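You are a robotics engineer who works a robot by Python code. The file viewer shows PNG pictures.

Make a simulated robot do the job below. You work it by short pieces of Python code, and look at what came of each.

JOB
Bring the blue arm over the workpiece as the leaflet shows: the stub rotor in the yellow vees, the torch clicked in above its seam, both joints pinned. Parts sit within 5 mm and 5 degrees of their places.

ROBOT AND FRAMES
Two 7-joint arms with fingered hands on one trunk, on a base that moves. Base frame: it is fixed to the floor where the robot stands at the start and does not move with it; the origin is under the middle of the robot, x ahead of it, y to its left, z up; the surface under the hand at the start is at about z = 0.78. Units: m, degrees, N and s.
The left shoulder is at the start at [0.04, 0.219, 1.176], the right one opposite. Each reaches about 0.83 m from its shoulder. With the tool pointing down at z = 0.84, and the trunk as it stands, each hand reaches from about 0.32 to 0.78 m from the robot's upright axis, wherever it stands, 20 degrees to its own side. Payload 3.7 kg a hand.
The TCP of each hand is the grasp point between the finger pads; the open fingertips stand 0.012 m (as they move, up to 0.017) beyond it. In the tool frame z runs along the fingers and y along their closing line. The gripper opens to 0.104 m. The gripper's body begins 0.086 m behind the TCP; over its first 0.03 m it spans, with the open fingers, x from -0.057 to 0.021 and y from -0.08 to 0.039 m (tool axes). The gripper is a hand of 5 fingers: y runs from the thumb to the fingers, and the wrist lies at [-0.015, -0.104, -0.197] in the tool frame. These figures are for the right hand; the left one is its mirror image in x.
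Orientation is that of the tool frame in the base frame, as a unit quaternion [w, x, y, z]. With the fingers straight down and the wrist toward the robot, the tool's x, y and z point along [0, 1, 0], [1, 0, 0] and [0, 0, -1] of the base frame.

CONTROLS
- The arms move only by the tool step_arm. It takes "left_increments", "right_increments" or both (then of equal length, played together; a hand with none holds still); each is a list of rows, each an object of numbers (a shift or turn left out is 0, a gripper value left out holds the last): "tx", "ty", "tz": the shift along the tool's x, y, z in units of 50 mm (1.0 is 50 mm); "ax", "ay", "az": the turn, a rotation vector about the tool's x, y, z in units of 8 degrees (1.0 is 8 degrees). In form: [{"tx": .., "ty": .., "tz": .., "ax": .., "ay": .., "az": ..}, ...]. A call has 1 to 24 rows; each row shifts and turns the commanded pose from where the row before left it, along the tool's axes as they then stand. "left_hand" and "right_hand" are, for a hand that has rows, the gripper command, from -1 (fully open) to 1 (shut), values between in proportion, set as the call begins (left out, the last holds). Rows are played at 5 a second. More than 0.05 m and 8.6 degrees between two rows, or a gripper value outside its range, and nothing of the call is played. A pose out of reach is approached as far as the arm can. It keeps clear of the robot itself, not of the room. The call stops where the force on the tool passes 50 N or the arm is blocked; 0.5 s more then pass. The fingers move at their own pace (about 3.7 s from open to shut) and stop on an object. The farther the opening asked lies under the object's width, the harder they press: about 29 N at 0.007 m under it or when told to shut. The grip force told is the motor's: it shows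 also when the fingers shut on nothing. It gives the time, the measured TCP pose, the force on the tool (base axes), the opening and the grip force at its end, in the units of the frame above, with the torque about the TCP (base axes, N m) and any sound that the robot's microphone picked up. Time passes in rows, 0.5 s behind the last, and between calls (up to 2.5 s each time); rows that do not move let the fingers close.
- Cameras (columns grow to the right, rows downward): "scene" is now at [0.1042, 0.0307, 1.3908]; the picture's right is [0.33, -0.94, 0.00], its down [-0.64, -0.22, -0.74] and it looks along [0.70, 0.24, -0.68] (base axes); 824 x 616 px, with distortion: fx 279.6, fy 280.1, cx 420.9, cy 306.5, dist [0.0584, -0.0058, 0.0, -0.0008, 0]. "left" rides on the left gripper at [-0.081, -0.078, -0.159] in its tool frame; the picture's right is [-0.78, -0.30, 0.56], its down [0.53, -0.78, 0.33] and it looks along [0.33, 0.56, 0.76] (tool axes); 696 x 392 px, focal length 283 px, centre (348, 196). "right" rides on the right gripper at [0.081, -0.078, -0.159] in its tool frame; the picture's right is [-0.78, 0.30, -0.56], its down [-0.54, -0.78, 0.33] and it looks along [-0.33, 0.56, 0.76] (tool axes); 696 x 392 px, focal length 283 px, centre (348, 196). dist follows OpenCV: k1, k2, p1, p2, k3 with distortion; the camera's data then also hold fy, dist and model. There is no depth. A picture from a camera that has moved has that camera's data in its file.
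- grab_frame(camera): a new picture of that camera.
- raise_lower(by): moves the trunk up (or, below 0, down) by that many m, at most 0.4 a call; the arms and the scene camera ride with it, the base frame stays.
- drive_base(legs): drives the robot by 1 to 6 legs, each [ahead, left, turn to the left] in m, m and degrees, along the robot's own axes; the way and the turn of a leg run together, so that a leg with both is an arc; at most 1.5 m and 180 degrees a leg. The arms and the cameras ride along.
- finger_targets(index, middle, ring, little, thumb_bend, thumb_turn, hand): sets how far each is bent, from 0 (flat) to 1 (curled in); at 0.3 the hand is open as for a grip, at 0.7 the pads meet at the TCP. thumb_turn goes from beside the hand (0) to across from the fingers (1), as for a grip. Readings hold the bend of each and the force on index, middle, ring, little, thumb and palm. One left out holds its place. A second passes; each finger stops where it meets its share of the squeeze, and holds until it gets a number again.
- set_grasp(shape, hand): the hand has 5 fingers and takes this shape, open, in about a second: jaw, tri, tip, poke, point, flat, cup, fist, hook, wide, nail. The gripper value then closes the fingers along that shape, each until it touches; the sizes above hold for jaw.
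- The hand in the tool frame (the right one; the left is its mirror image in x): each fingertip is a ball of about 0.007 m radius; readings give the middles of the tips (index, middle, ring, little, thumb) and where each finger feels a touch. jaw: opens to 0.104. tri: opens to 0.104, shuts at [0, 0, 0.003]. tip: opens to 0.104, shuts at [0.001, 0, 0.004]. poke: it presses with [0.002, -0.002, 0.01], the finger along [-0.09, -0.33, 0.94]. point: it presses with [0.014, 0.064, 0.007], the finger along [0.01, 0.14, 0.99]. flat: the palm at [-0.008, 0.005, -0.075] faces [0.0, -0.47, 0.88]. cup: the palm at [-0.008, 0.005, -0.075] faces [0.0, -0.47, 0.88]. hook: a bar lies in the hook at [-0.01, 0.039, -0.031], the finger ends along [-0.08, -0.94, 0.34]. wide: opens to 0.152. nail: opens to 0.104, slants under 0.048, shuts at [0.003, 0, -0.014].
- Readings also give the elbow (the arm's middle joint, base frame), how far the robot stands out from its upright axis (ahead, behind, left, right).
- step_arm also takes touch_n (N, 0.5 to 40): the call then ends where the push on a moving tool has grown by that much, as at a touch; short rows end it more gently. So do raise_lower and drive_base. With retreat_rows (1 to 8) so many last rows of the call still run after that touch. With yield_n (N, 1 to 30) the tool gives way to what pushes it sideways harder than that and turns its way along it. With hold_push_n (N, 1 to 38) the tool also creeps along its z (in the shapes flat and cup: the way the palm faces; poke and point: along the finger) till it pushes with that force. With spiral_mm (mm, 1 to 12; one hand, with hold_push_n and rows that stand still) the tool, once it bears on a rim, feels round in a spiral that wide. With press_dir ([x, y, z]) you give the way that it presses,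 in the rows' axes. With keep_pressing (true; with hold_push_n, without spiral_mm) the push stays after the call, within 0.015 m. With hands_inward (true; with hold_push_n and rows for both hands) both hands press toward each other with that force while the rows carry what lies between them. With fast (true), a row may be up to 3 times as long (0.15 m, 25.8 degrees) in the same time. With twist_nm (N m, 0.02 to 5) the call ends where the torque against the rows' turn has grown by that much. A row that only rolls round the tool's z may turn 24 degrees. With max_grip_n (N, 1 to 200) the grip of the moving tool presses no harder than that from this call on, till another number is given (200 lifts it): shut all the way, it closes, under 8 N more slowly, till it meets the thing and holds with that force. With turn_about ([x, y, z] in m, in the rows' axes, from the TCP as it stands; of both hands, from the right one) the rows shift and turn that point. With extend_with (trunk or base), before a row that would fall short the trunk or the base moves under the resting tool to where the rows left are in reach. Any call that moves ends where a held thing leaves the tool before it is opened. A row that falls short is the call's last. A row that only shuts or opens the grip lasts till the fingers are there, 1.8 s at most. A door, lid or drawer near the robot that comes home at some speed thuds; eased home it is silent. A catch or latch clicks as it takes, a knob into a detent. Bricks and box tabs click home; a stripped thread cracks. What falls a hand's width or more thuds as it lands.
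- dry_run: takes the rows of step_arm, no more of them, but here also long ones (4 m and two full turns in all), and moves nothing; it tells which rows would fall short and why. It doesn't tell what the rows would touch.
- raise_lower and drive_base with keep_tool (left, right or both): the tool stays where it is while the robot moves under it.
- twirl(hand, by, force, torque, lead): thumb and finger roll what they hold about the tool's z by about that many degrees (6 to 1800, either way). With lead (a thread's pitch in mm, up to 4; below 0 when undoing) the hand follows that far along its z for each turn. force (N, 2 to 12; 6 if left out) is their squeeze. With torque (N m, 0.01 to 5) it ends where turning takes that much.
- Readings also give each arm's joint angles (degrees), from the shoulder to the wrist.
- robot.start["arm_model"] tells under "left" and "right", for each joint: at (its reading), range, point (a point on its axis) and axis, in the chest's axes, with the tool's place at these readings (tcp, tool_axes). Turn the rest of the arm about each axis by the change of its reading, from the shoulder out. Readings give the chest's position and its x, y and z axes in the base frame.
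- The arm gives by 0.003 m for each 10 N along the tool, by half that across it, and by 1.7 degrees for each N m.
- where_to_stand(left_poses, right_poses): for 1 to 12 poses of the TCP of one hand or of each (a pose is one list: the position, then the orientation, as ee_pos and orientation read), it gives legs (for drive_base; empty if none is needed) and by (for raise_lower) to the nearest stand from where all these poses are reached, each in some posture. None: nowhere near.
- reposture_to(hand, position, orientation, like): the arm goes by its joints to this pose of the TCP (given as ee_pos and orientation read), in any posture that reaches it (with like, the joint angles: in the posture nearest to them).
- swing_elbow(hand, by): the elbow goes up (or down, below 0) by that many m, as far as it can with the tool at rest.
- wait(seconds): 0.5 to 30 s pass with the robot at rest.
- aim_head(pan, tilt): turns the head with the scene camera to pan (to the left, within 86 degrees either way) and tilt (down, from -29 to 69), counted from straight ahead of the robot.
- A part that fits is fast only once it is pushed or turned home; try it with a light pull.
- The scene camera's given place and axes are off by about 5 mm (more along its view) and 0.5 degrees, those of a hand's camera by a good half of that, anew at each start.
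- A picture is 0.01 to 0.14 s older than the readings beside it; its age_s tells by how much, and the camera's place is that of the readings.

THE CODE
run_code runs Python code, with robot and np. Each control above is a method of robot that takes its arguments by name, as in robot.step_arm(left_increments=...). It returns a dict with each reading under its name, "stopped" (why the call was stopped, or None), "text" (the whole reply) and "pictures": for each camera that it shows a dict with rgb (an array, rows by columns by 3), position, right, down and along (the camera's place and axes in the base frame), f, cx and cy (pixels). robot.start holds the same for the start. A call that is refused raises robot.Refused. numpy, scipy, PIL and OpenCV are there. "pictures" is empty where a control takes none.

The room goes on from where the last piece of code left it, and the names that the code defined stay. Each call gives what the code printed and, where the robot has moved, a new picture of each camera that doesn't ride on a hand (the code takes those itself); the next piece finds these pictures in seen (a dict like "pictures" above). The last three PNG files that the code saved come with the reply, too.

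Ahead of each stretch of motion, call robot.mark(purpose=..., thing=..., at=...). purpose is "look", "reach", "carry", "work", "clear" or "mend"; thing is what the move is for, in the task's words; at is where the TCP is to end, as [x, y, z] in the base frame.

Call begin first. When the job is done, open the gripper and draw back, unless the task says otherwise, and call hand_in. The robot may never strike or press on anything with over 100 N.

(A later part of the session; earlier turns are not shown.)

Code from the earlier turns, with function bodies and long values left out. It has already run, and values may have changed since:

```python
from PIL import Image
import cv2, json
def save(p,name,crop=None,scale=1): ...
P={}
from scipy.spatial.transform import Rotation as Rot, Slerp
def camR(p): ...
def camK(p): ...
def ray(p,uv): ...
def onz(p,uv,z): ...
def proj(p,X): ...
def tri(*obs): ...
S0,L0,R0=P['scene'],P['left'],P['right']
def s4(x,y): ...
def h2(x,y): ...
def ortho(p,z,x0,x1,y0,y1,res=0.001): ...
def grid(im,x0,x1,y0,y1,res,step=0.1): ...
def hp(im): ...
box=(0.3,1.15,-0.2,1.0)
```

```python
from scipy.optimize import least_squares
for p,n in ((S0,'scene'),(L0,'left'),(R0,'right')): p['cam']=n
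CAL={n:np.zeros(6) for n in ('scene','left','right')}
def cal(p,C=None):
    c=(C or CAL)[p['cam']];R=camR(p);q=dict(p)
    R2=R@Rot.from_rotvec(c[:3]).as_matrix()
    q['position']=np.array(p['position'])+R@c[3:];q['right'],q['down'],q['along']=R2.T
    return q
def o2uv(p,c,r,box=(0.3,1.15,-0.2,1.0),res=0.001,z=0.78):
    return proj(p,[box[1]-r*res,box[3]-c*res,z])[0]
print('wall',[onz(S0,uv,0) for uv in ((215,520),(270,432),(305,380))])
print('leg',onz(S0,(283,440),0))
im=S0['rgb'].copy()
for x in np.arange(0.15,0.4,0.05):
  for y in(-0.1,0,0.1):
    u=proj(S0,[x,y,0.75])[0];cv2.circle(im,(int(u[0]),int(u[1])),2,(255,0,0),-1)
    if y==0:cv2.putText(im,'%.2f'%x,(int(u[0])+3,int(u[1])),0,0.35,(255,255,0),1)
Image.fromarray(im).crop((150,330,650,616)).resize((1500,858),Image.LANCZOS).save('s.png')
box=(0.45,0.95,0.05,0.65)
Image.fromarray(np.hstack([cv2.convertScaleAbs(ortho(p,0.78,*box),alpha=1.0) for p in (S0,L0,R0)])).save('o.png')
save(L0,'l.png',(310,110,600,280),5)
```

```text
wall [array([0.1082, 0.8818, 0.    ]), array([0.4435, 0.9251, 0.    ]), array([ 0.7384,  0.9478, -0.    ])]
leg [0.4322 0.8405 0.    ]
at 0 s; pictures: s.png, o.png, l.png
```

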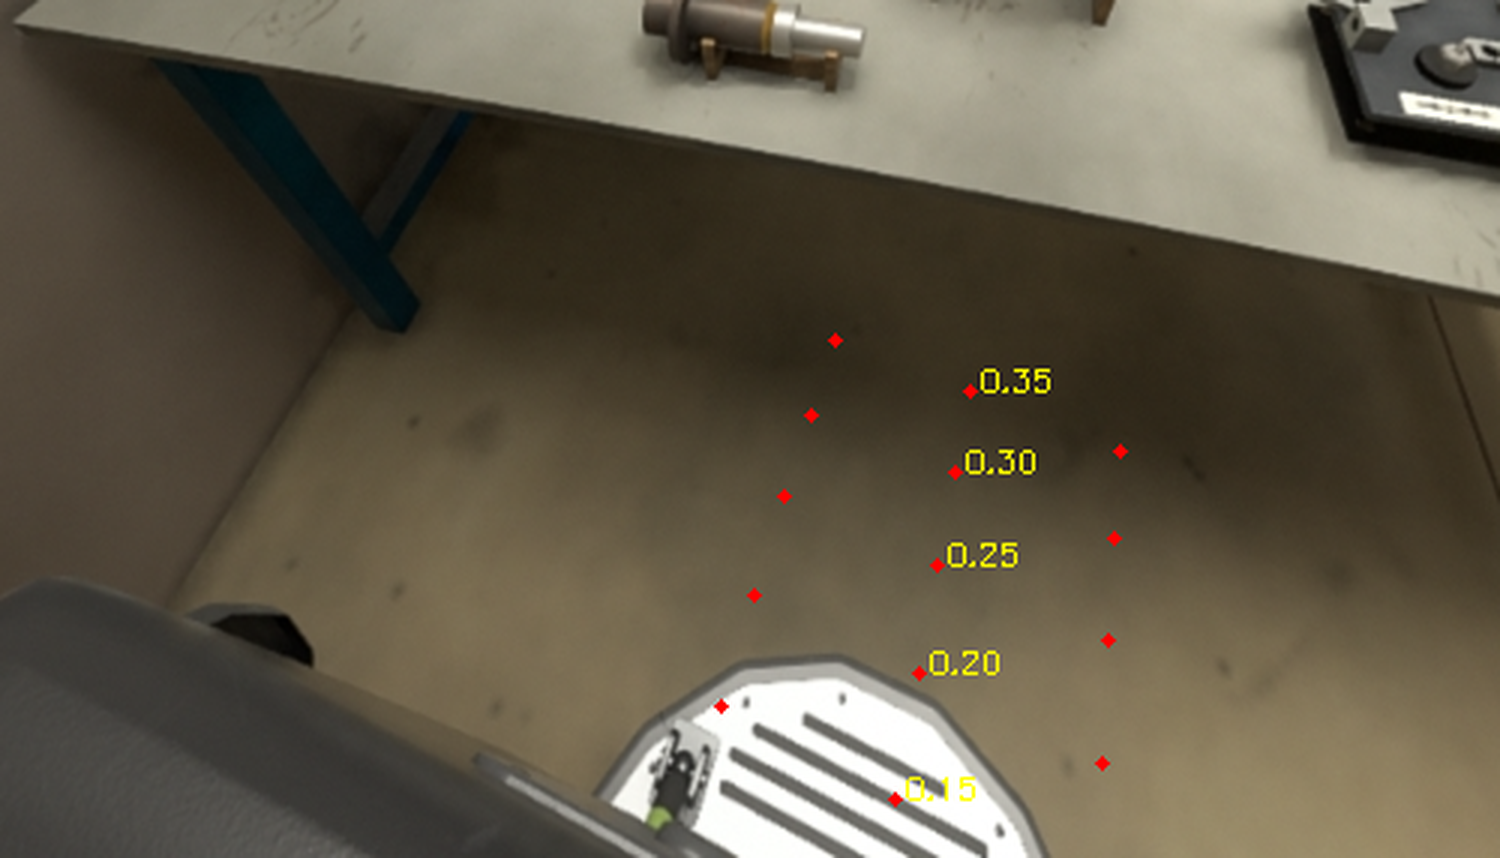

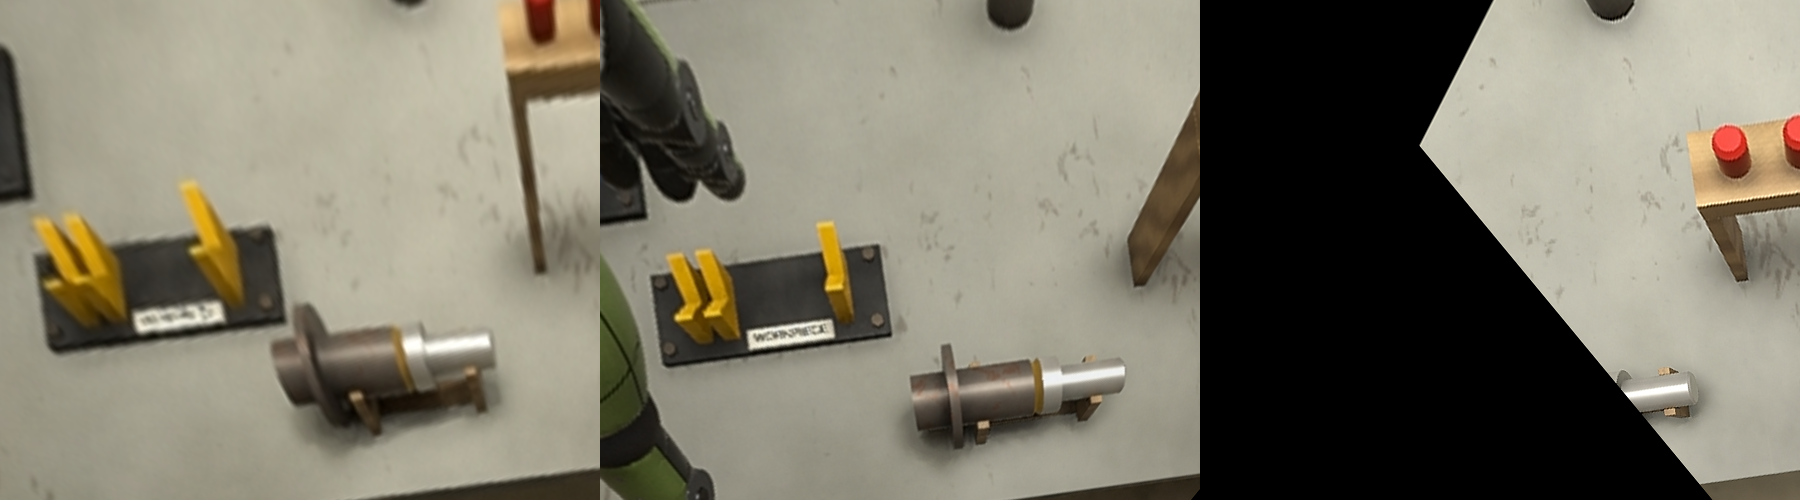

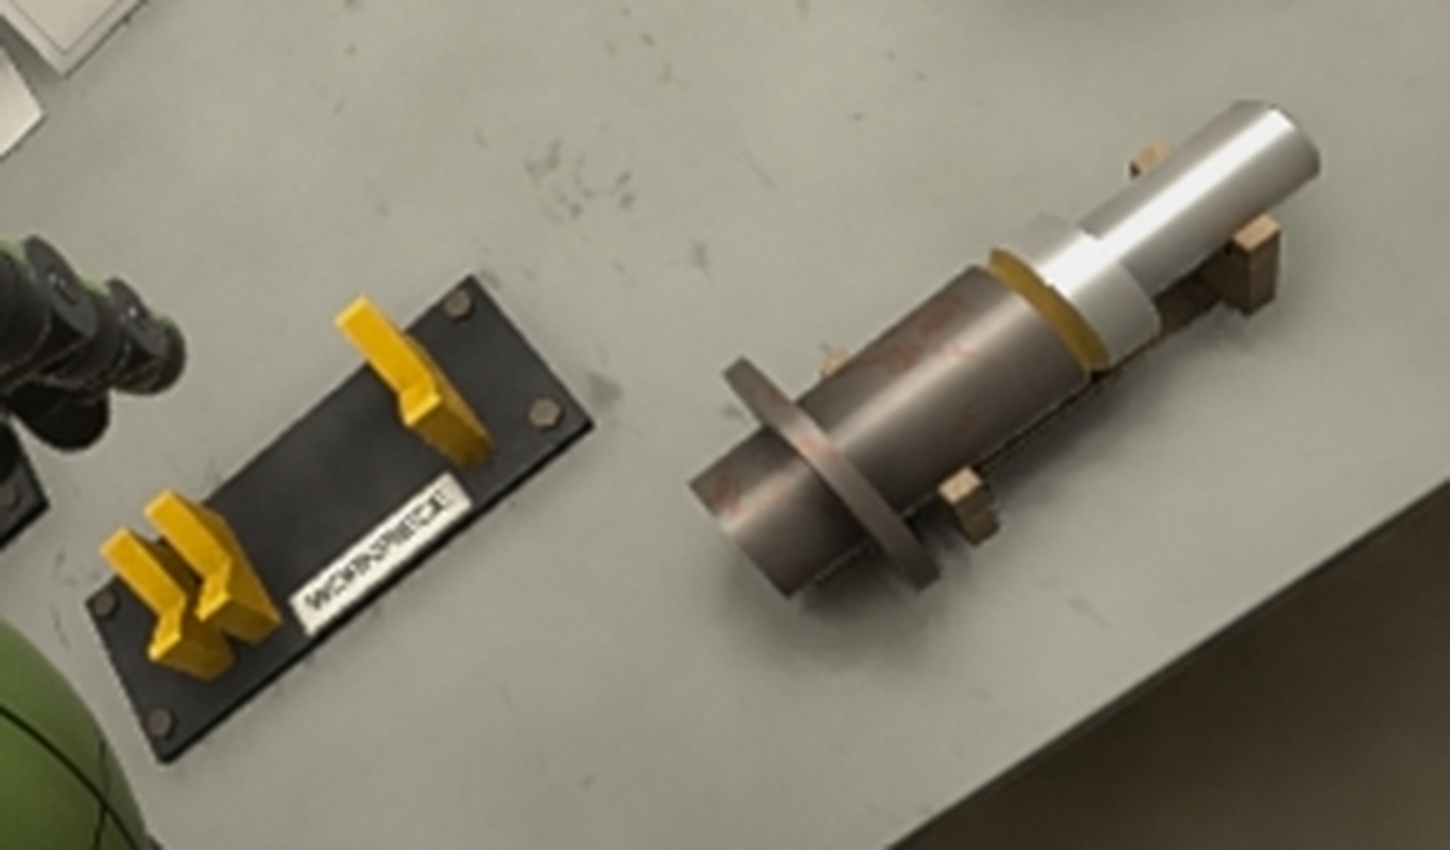

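```python
box=(0.45,0.95,0.05,0.65)
def ob(p,c,r):
    c=c%600; return (p,o2uv(p,c,r,box))
OBS={}; ZF={}
OBS['bolt_BR']=[ob(S0,257,236),ob(L0,868,253)]
OBS['bolt_FR']=[ob(S0,265,301),ob(L0,877,319)]
OBS['bolt_FL']=[ob(S0,57,331),ob(L0,670,348)]
OBS['rackleg']=[ob(S0,541,273),ob(L0,1141,286),ob(R0,1742,281)];ZF['rackleg']=1
OBS['m1']=[ob(S0,289,48),ob(L0,901,69),ob(R0,1493,62)];ZF['m1']=1
OBS['m2']=[ob(S0,333,200),ob(L0,939,218),ob(R0,1535,212)];ZF['m2']=1
OBS['m3']=[ob(S0,354,281),ob(L0,960,298),ob(R0,1558,293)];ZF['m3']=1
OBS['m4']=[ob(S0,493,148),ob(L0,1096,168),ob(R0,1693,160)];ZF['m4']=1
OBS['colFR']=[ob(S0,32,198),ob(L0,646,218)];ZF['colFR']=1
OBS['leafBR']=[(S0,s4(1345,487)),(R0,(190+83.8-.5,70.5-.5)),(L0,(220+1342/6-.5,38/6-.5))]
OBS['leafBL']=[(S0,s4(924,438)),(L0,(220+620/6-.5,750/6-.5))]
OBS['pin1']=[(S0,s4(1311,538)),(R0,h2(410,262))]
OBS['pin2']=[(S0,s4(1385,546)),(R0,h2(487,301))]
OBS['torch']=[(S0,s4(1494,505)),(R0,h2(598,315))]
del OBS['m4']
def BA(verbose=True):
    global CAL,PTS,ZT
    names=list(OBS);cams=['scene','left','right']
    x0=np.concatenate([np.concatenate([CAL[c] for c in cams]),[0.78]]+[tri(*[(cal(p),uv) for p,uv in OBS[n]])[0] for n in names])
    def res(x,show=False):
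        C={c:x[6*i:6*i+6] for i,c in enumerate(cams)};r=[]
        for c in cams:
            s=1 if c=='scene' else 0.6
            r+=list(C[c][:3]/(np.radians(0.5)*s))+list(C[c][3:]/(np.array([.004,.004,.007])*s))
        r.append((x[18]-0.78)/0.005)
        for i,n in enumerate(names):
            X=x[19+3*i:22+3*i];e=[]
            for p,uv in OBS[n]:
                d=proj(cal(p,C),X)[0]-uv;r+=list(d/0.6);e.append(round(float(np.linalg.norm(d)),1))
            if ZF.get(n): r.append((X[2]-x[18])/0.0005)
            if show: print(n,X,e)
        return np.array(r)
    s=least_squares(res,x0,loss='soft_l1',f_scale=2,x_scale=0.01)
    CAL={c:s.x[6*i:6*i+6] for i,c in enumerate(cams)};ZT=s.x[18]
    PTS={n:s.x[19+3*i:22+3*i] for i,n in enumerate(names)}
    res(s.x,verbose)
    for c in cams: print(c,np.degrees(CAL[c][:3]),CAL[c][3:])
    print('table',ZT)
BA()
S=cal(S0)
a,b,c=[onz(S,s4(*uv),ZT+0.005) for uv in ((557,536),(706,556),(769,469))]
col=(a+c)/2;print(a,b,c,col)
for z in np.arange(0.88,1.04,0.02): print(round(z,2),(proj(S,[col[0],col[1],z])[0]+.5-[150,140])*4, onz(S,s4(378,324),z),onz(S,s4(125,408),z))
```

```text
bolt_BR [0.6961 0.382  0.7847] [0.4, 0.3]
bolt_FR [0.628  0.372  0.7894] [0.1, 0.0]
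bolt_FL [0.603  0.5802 0.7822] [0.3, 0.2]
rackleg [0.6677 0.1063 0.7787] [0.4, 0.4, 0.4]
m1 [0.8856 0.3523 0.779 ] [0.7, 1.2, 0.4]
m2 [0.7364 0.3115 0.7789] [0.2, 0.2, 0.2]
m3 [0.656  0.2894 0.7788] [0.4, 0.3, 0.2]
colFR [0.7359 0.6068 0.7788] [0.2, 0.1]
leafBR [1.0438 0.0976 0.7757] [0.5, 0.3, 0.2]
leafBL [0.9845 0.5153 0.778 ] [0.4, 0.3]
pin1 [0.6947 0.0862 0.9635] [0.2, 0.1]
pin2 [0.7002 0.0417 0.9648] [0.0, 0.0]
torch [ 0.7119 -0.0133  1.0004] [0.2, 0.1]
scene [-0.6366 -0.0782 -0.1161] [0.0015 0.0005 0.0035]
left [ 0.085  -0.103  -0.1189] [-0.0009 -0.0004 -0.003 ]
right [-0.2699  0.1379 -0.0319] [-0.0007  0.0004  0.0006]
table 0.7788483006898169
[0.7189 0.7444 0.7838] [0.7385 0.606  0.7838] [0.877  0.6267 0.7838] [0.7979 0.6855 0.7838]
0.88 [638.6501 408.5155] [0.8422 1.0016 0.88  ] [0.6481 1.0727 0.88  ]
0.9 [632.0279 387.552 ] [0.8132 0.9634 0.9   ] [0.6268 1.0316 0.9   ]
0.92 [625.1875 365.9443] [0.7843 0.9251 0.92  ] [0.6055 0.9906 0.92  ]
0.94 [618.1174 343.6597] [0.7553 0.8869 0.94  ] [0.5842 0.9495 0.94  ]
0.96 [610.8054 320.6635] [0.7264 0.8486 0.96  ] [0.5629 0.9085 0.96  ]
0.98 [603.2384 296.9181] [0.6975 0.8104 0.98  ] [0.5416 0.8675 0.98  ]
1.0 [595.4024 272.3835] [0.6685 0.7721 1.    ] [0.5203 0.8264 1.    ]
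1.02 [587.2822 247.0165] [0.6396 0.7339 1.02  ] [0.499  0.7854 1.02  ]
1.04 [578.8618 220.7708] [0.6106 0.6957 1.04  ] [0.4777 0.7443 1.04  ]
at 0 s; pictures: none, as the robot has not moved
```

```python
robot.mark(purpose="reach",thing="stub rotor",at=[0.54,0.255,0.83])
r=robot.drive_base(legs=[[0.189,0.173,7.7]])
print(r['text'])
ST=r
def grab(c):
    global ST
    r=robot.grab_frame(camera=c);p=r['pictures'][c];p['cam']=c
    p['rd']={k:v for k,v in r.items() if k not in('pictures','text')}
    return p
S1,L1,R1=[grab(c) for c in ('scene','left','right')]
print(S1['rd'].keys())
save(L1,'l.png',scale=2);save(R1,'r.png',scale=2)
save(S1,'s.png',(150,150,700,500),3)
```

```text
time_s: 2.3
left_ee_pos: [0.5558, 0.62, 1.1204]
left_orientation: [0.0, 0.657, 0.754, -0.004]
left_wrist_force: [0.2, 0.1, 0.2]
left_wrist_torque: [-0.01, 0.01, -0.01]
left_finger_gap: 0.1038
left_grasp_force: 0.1
left_shape: jaw
left_bend: [0.3, 0.3, 0.3, 0.3, 0.3, 0.97]
left_finger forces: [0.0, 0.1, 0.0, 0.0, 0.0, 0.1]
left_fingertips: [[-0.0056, 0.058, 0.0027], [0.0104, 0.0585, 0.0034], [0.028, 0.0598, 0.0005], [0.0426, 0.0572, -0.0194], [-0.0002, -0.0595, 0.0021]]
left_joint angles: [71.8, 78.4, -39.6, 114.1, 79.7, -90.0, 31.2]
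left_elbow: [0.2206, 0.7194, 1.1655]
right_ee_pos: [0.7677, 0.2154, 1.1115]
right_orientation: [0.0, 0.656, 0.755, -0.002]
right_wrist_force: [-0.1, 0.5, 0.2]
right_wrist_torque: [-0.02, -0.04, 0.0]
right_finger_gap: 0.1036
right_grasp_force: 0.0
right_shape: jaw
right_bend: [0.3, 0.3, 0.3, 0.3, 0.3, 0.97]
right_finger forces: [0.0, 0.0, 0.1, 0.1, 0.0, 0.1]
right_fingertips: [[0.0057, 0.0579, 0.0037], [-0.0111, 0.0589, 0.0041], [-0.0283, 0.0588, 0.0002], [-0.0437, 0.0568, -0.019], [0.0001, -0.0591, 0.0012]]
right_joint angles: [99.7, 20.6, -79.1, 82.6, -115.3, 87.4, -120.0]
right_elbow: [0.5542, -0.0774, 1.23]
trunk travel left (down, up): [-0.413, 0.059]
robot x, y, heading: [0.1761, 0.1798, 8.0]
stands out: [0.665, 0.334, 0.601, 0.38]
chest position: [0.1799, 0.187, 1.1767]
chest axes: [[0.9905, 0.1374, -0.0031], [-0.1374, 0.9905, -0.0028], [0.0027, 0.0032, 1.0]]
head pan, tilt: [19.4, 42.3]
dict_keys(['stopped', 'taken'])
at 2 s; pictures: scene, l.png, r.png, s.png
```

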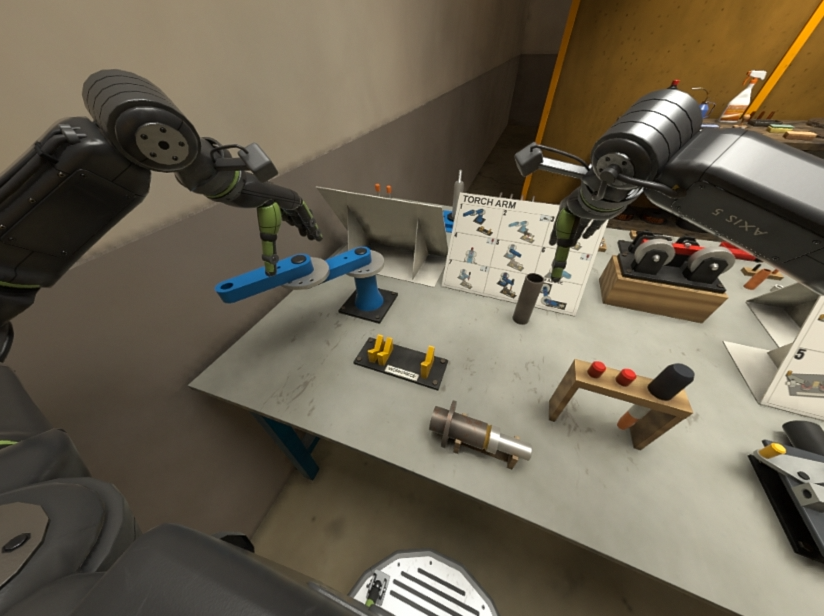

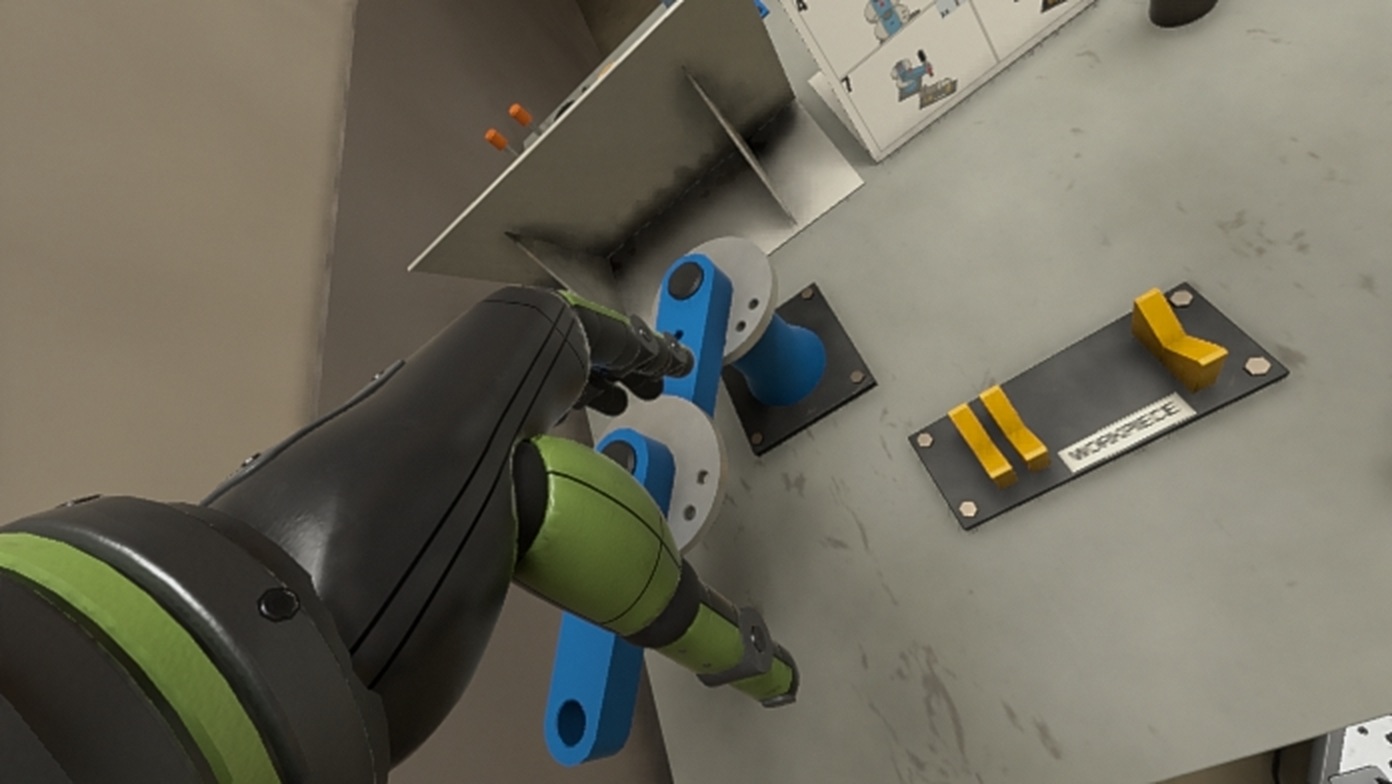

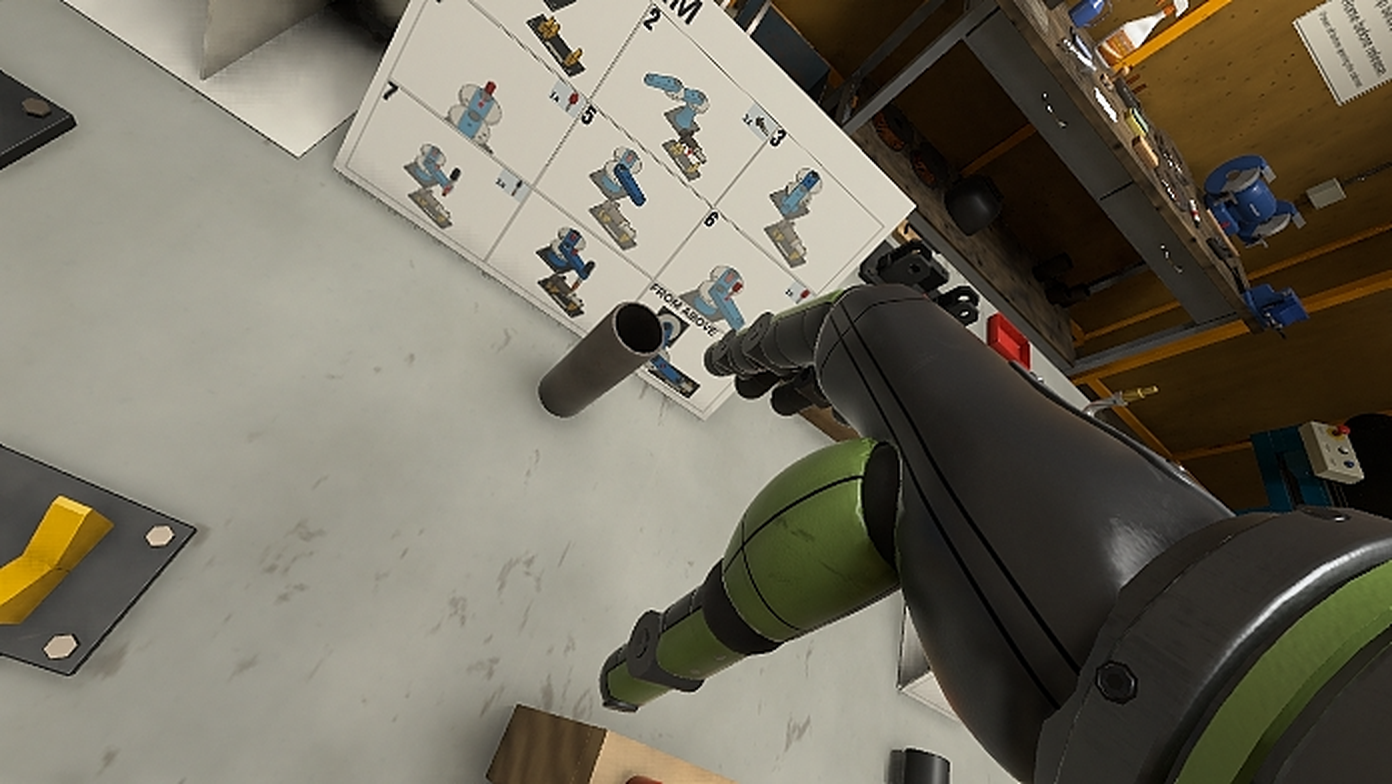

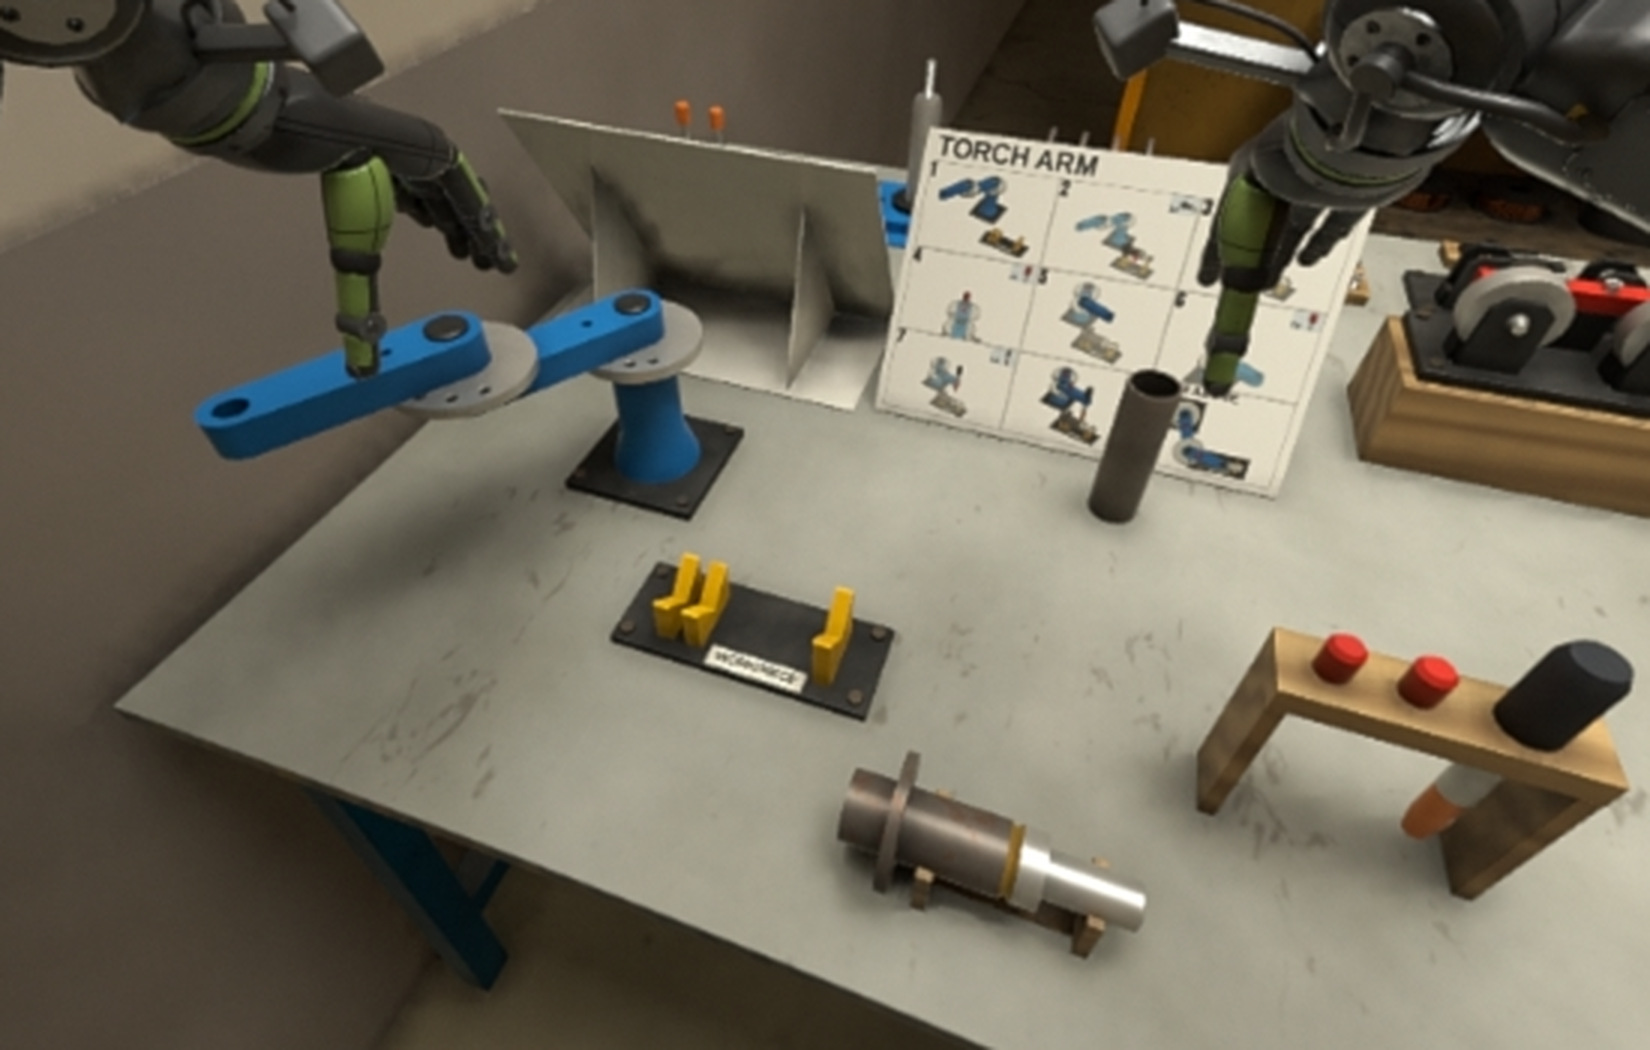

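```python
def zoom(p,name,box,s,marks=None):
    x0,y0,x1,y1=box
    M=np.array([[s,0,-x0*s],[0,s,-y0*s]],float)
    im=cv2.warpAffine(p['rgb'],M,(int((x1-x0)*s),int((y1-y0)*s)),flags=cv2.INTER_CUBIC)
    if marks is not None:
        for u in proj(cal(p),np.array(marks)):
            if np.all(np.abs(u)<3000): cv2.circle(im,(int(round((u[0]-x0)*s)),int(round((u[1]-y0)*s))),1,(0,255,0),-1)
    Image.fromarray(im).save(name)
    return lambda x,y:(p,(x0+x/s,y0+y/s))
src=np.float32([h2(333,167),h2(705,419),h2(916,207),h2(650,6)])
# homography from grid crossings
src=np.float32([h2(347,166),h2(703,409),h2(882,226),h2(650,5)])
dst=np.float32([[50,1150],[1650,1150],[1650,50],[583,50]])
H=cv2.getPerspectiveTransform(src,dst)
Image.fromarray(cv2.warpPerspective(R1['rgb'],H,(1700,1200),flags=cv2.INTER_CUBIC)).save('leaf.png')
zl1=zoom(L1,'l.png',(260,110,460,392),5)
zl2=zoom(L1,'l2.png',(440,130,660,280),7)
```

```text
at 2 s; pictures: leaf.png, l.png, l2.png
```

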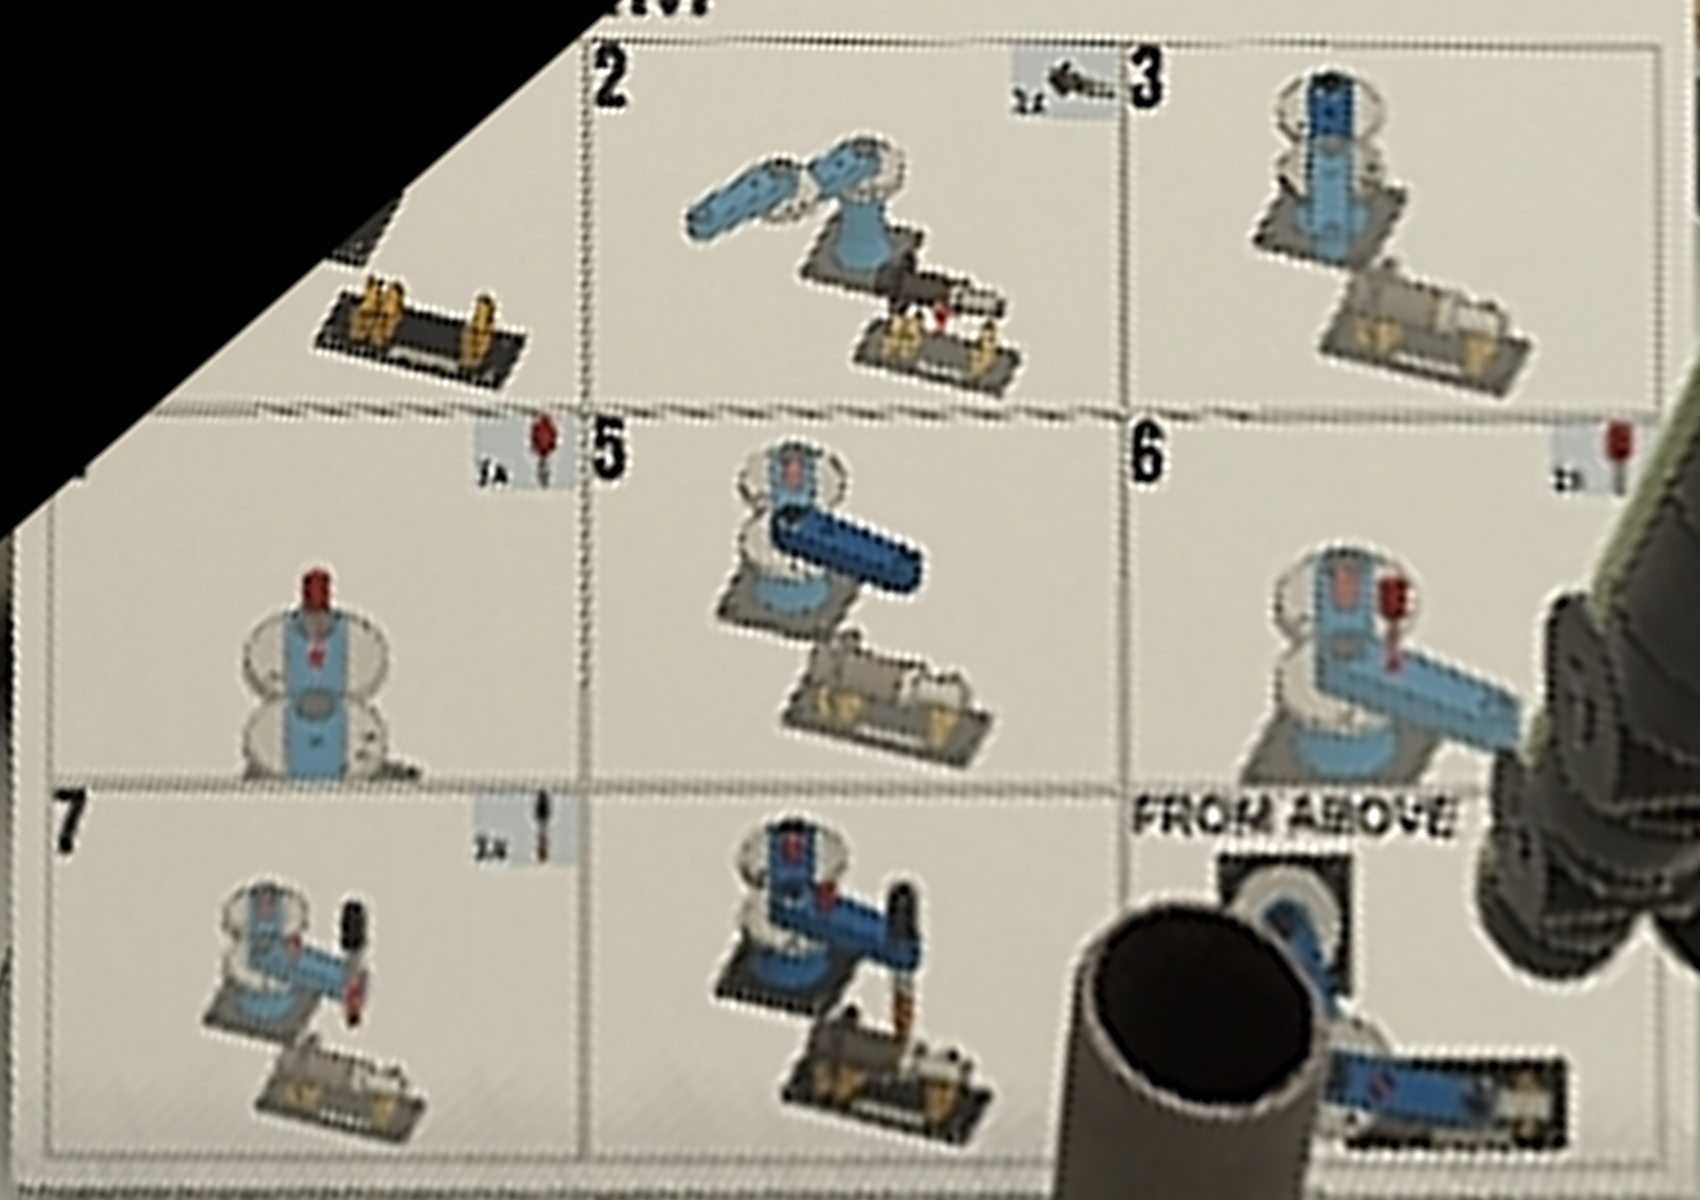

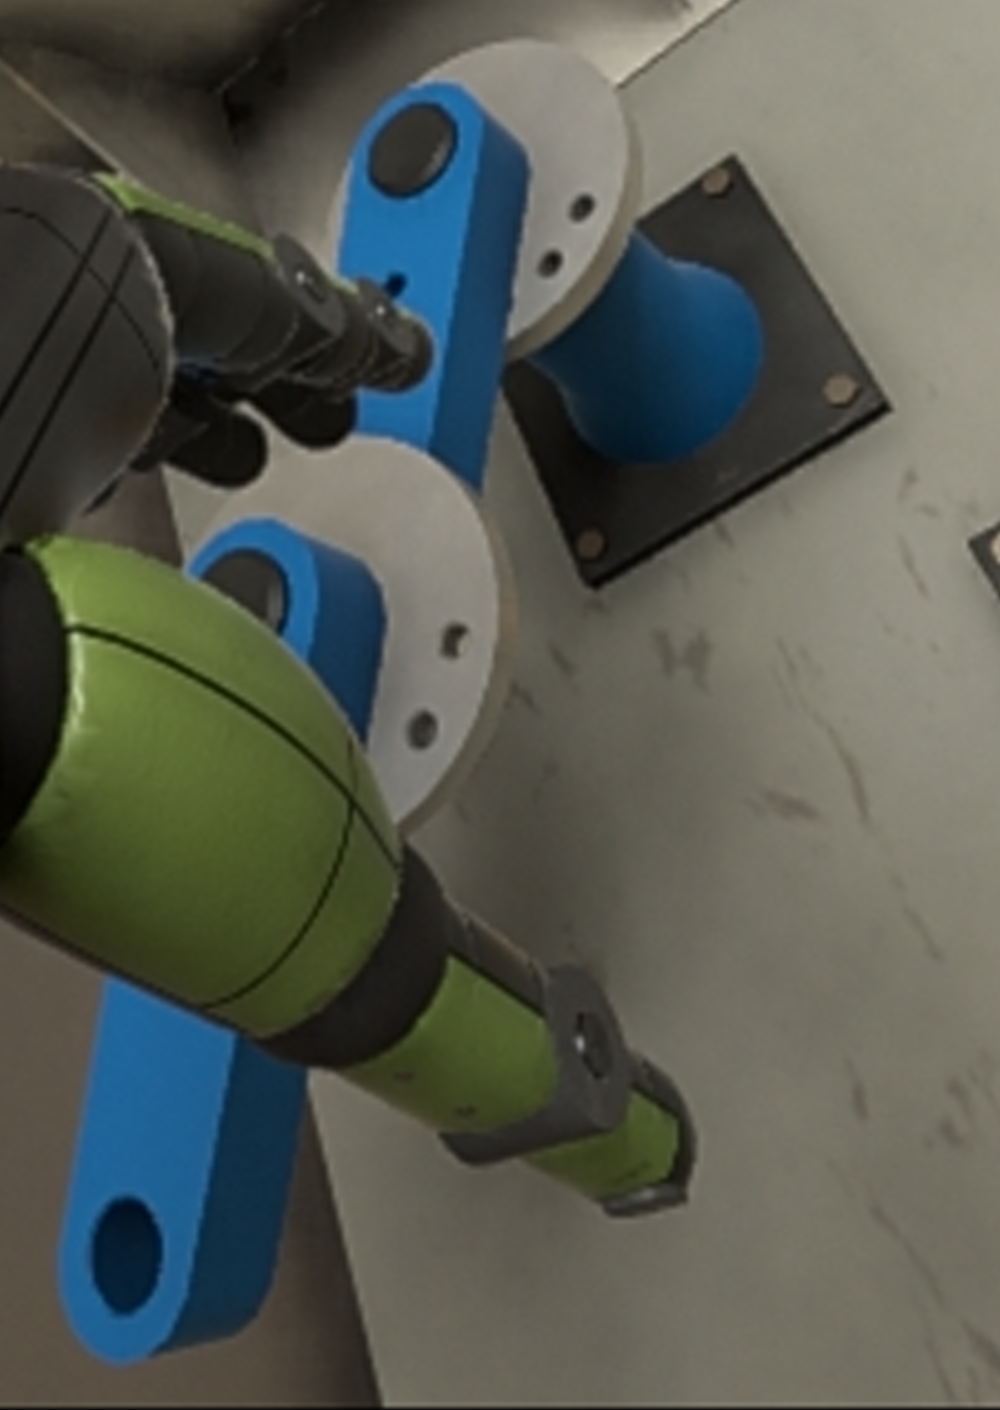

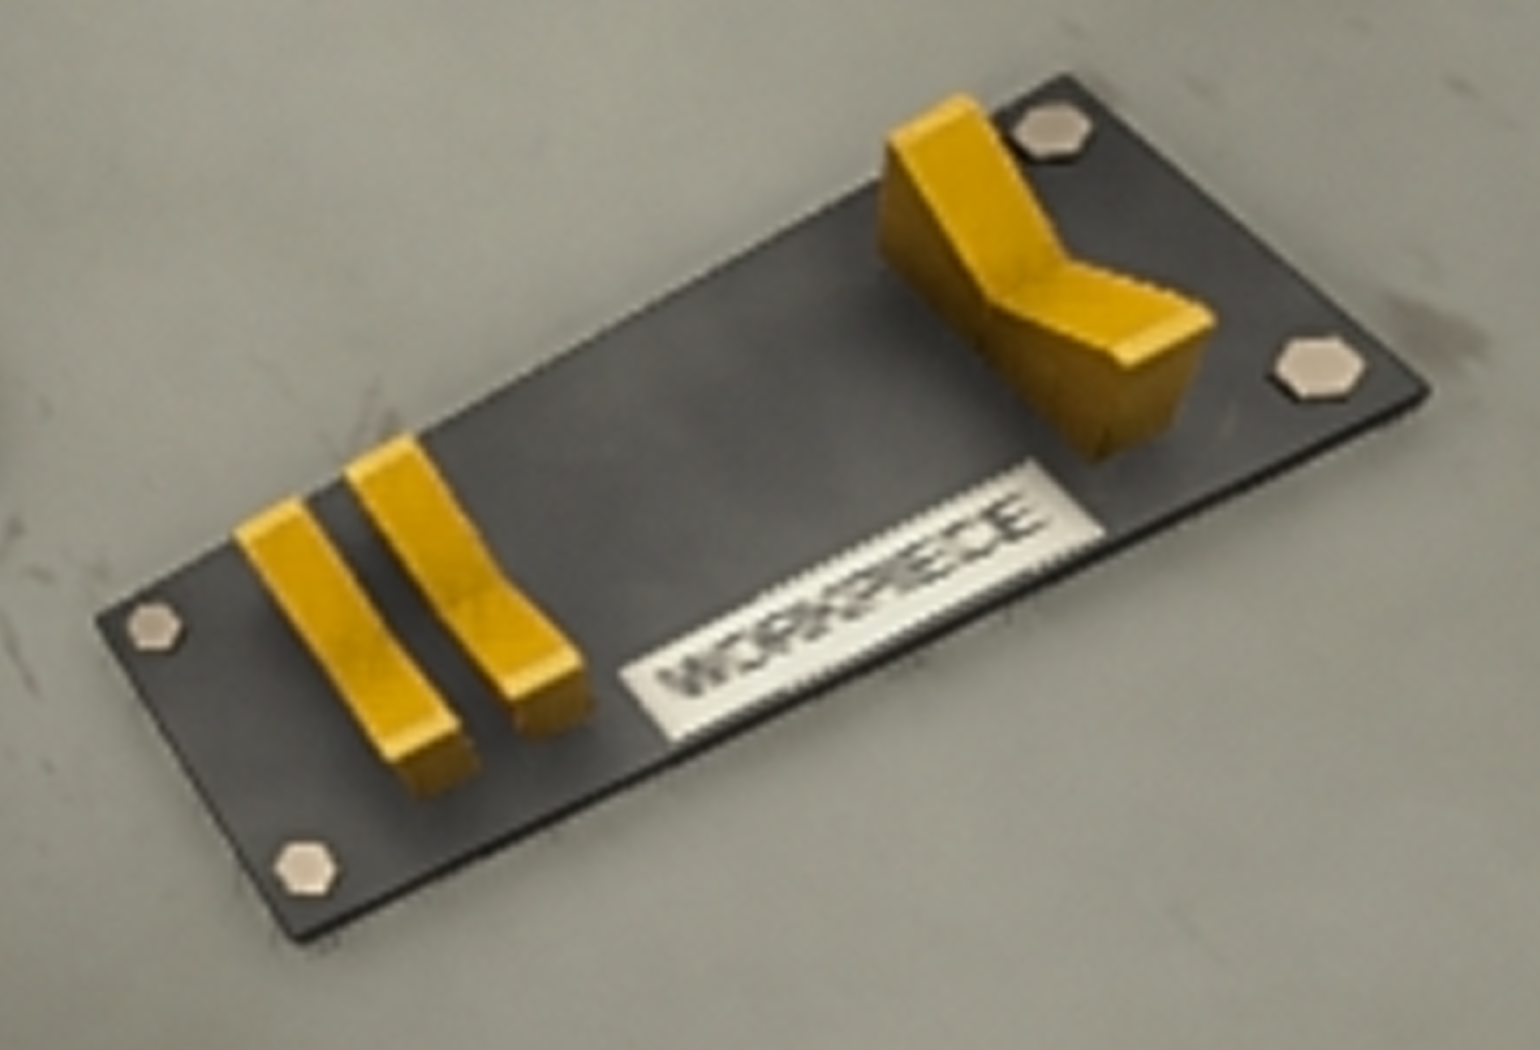

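```python
zs1=zoom(S1,'s.png',(205,235,465,395),6)
zs2=zoom(S1,'s2.png',(420,340,705,480),6)
zr1=zoom(R1,'r.png',(0,30,300,392),4)
```

```text
at 2 s; pictures: s.png, s2.png, r.png
```

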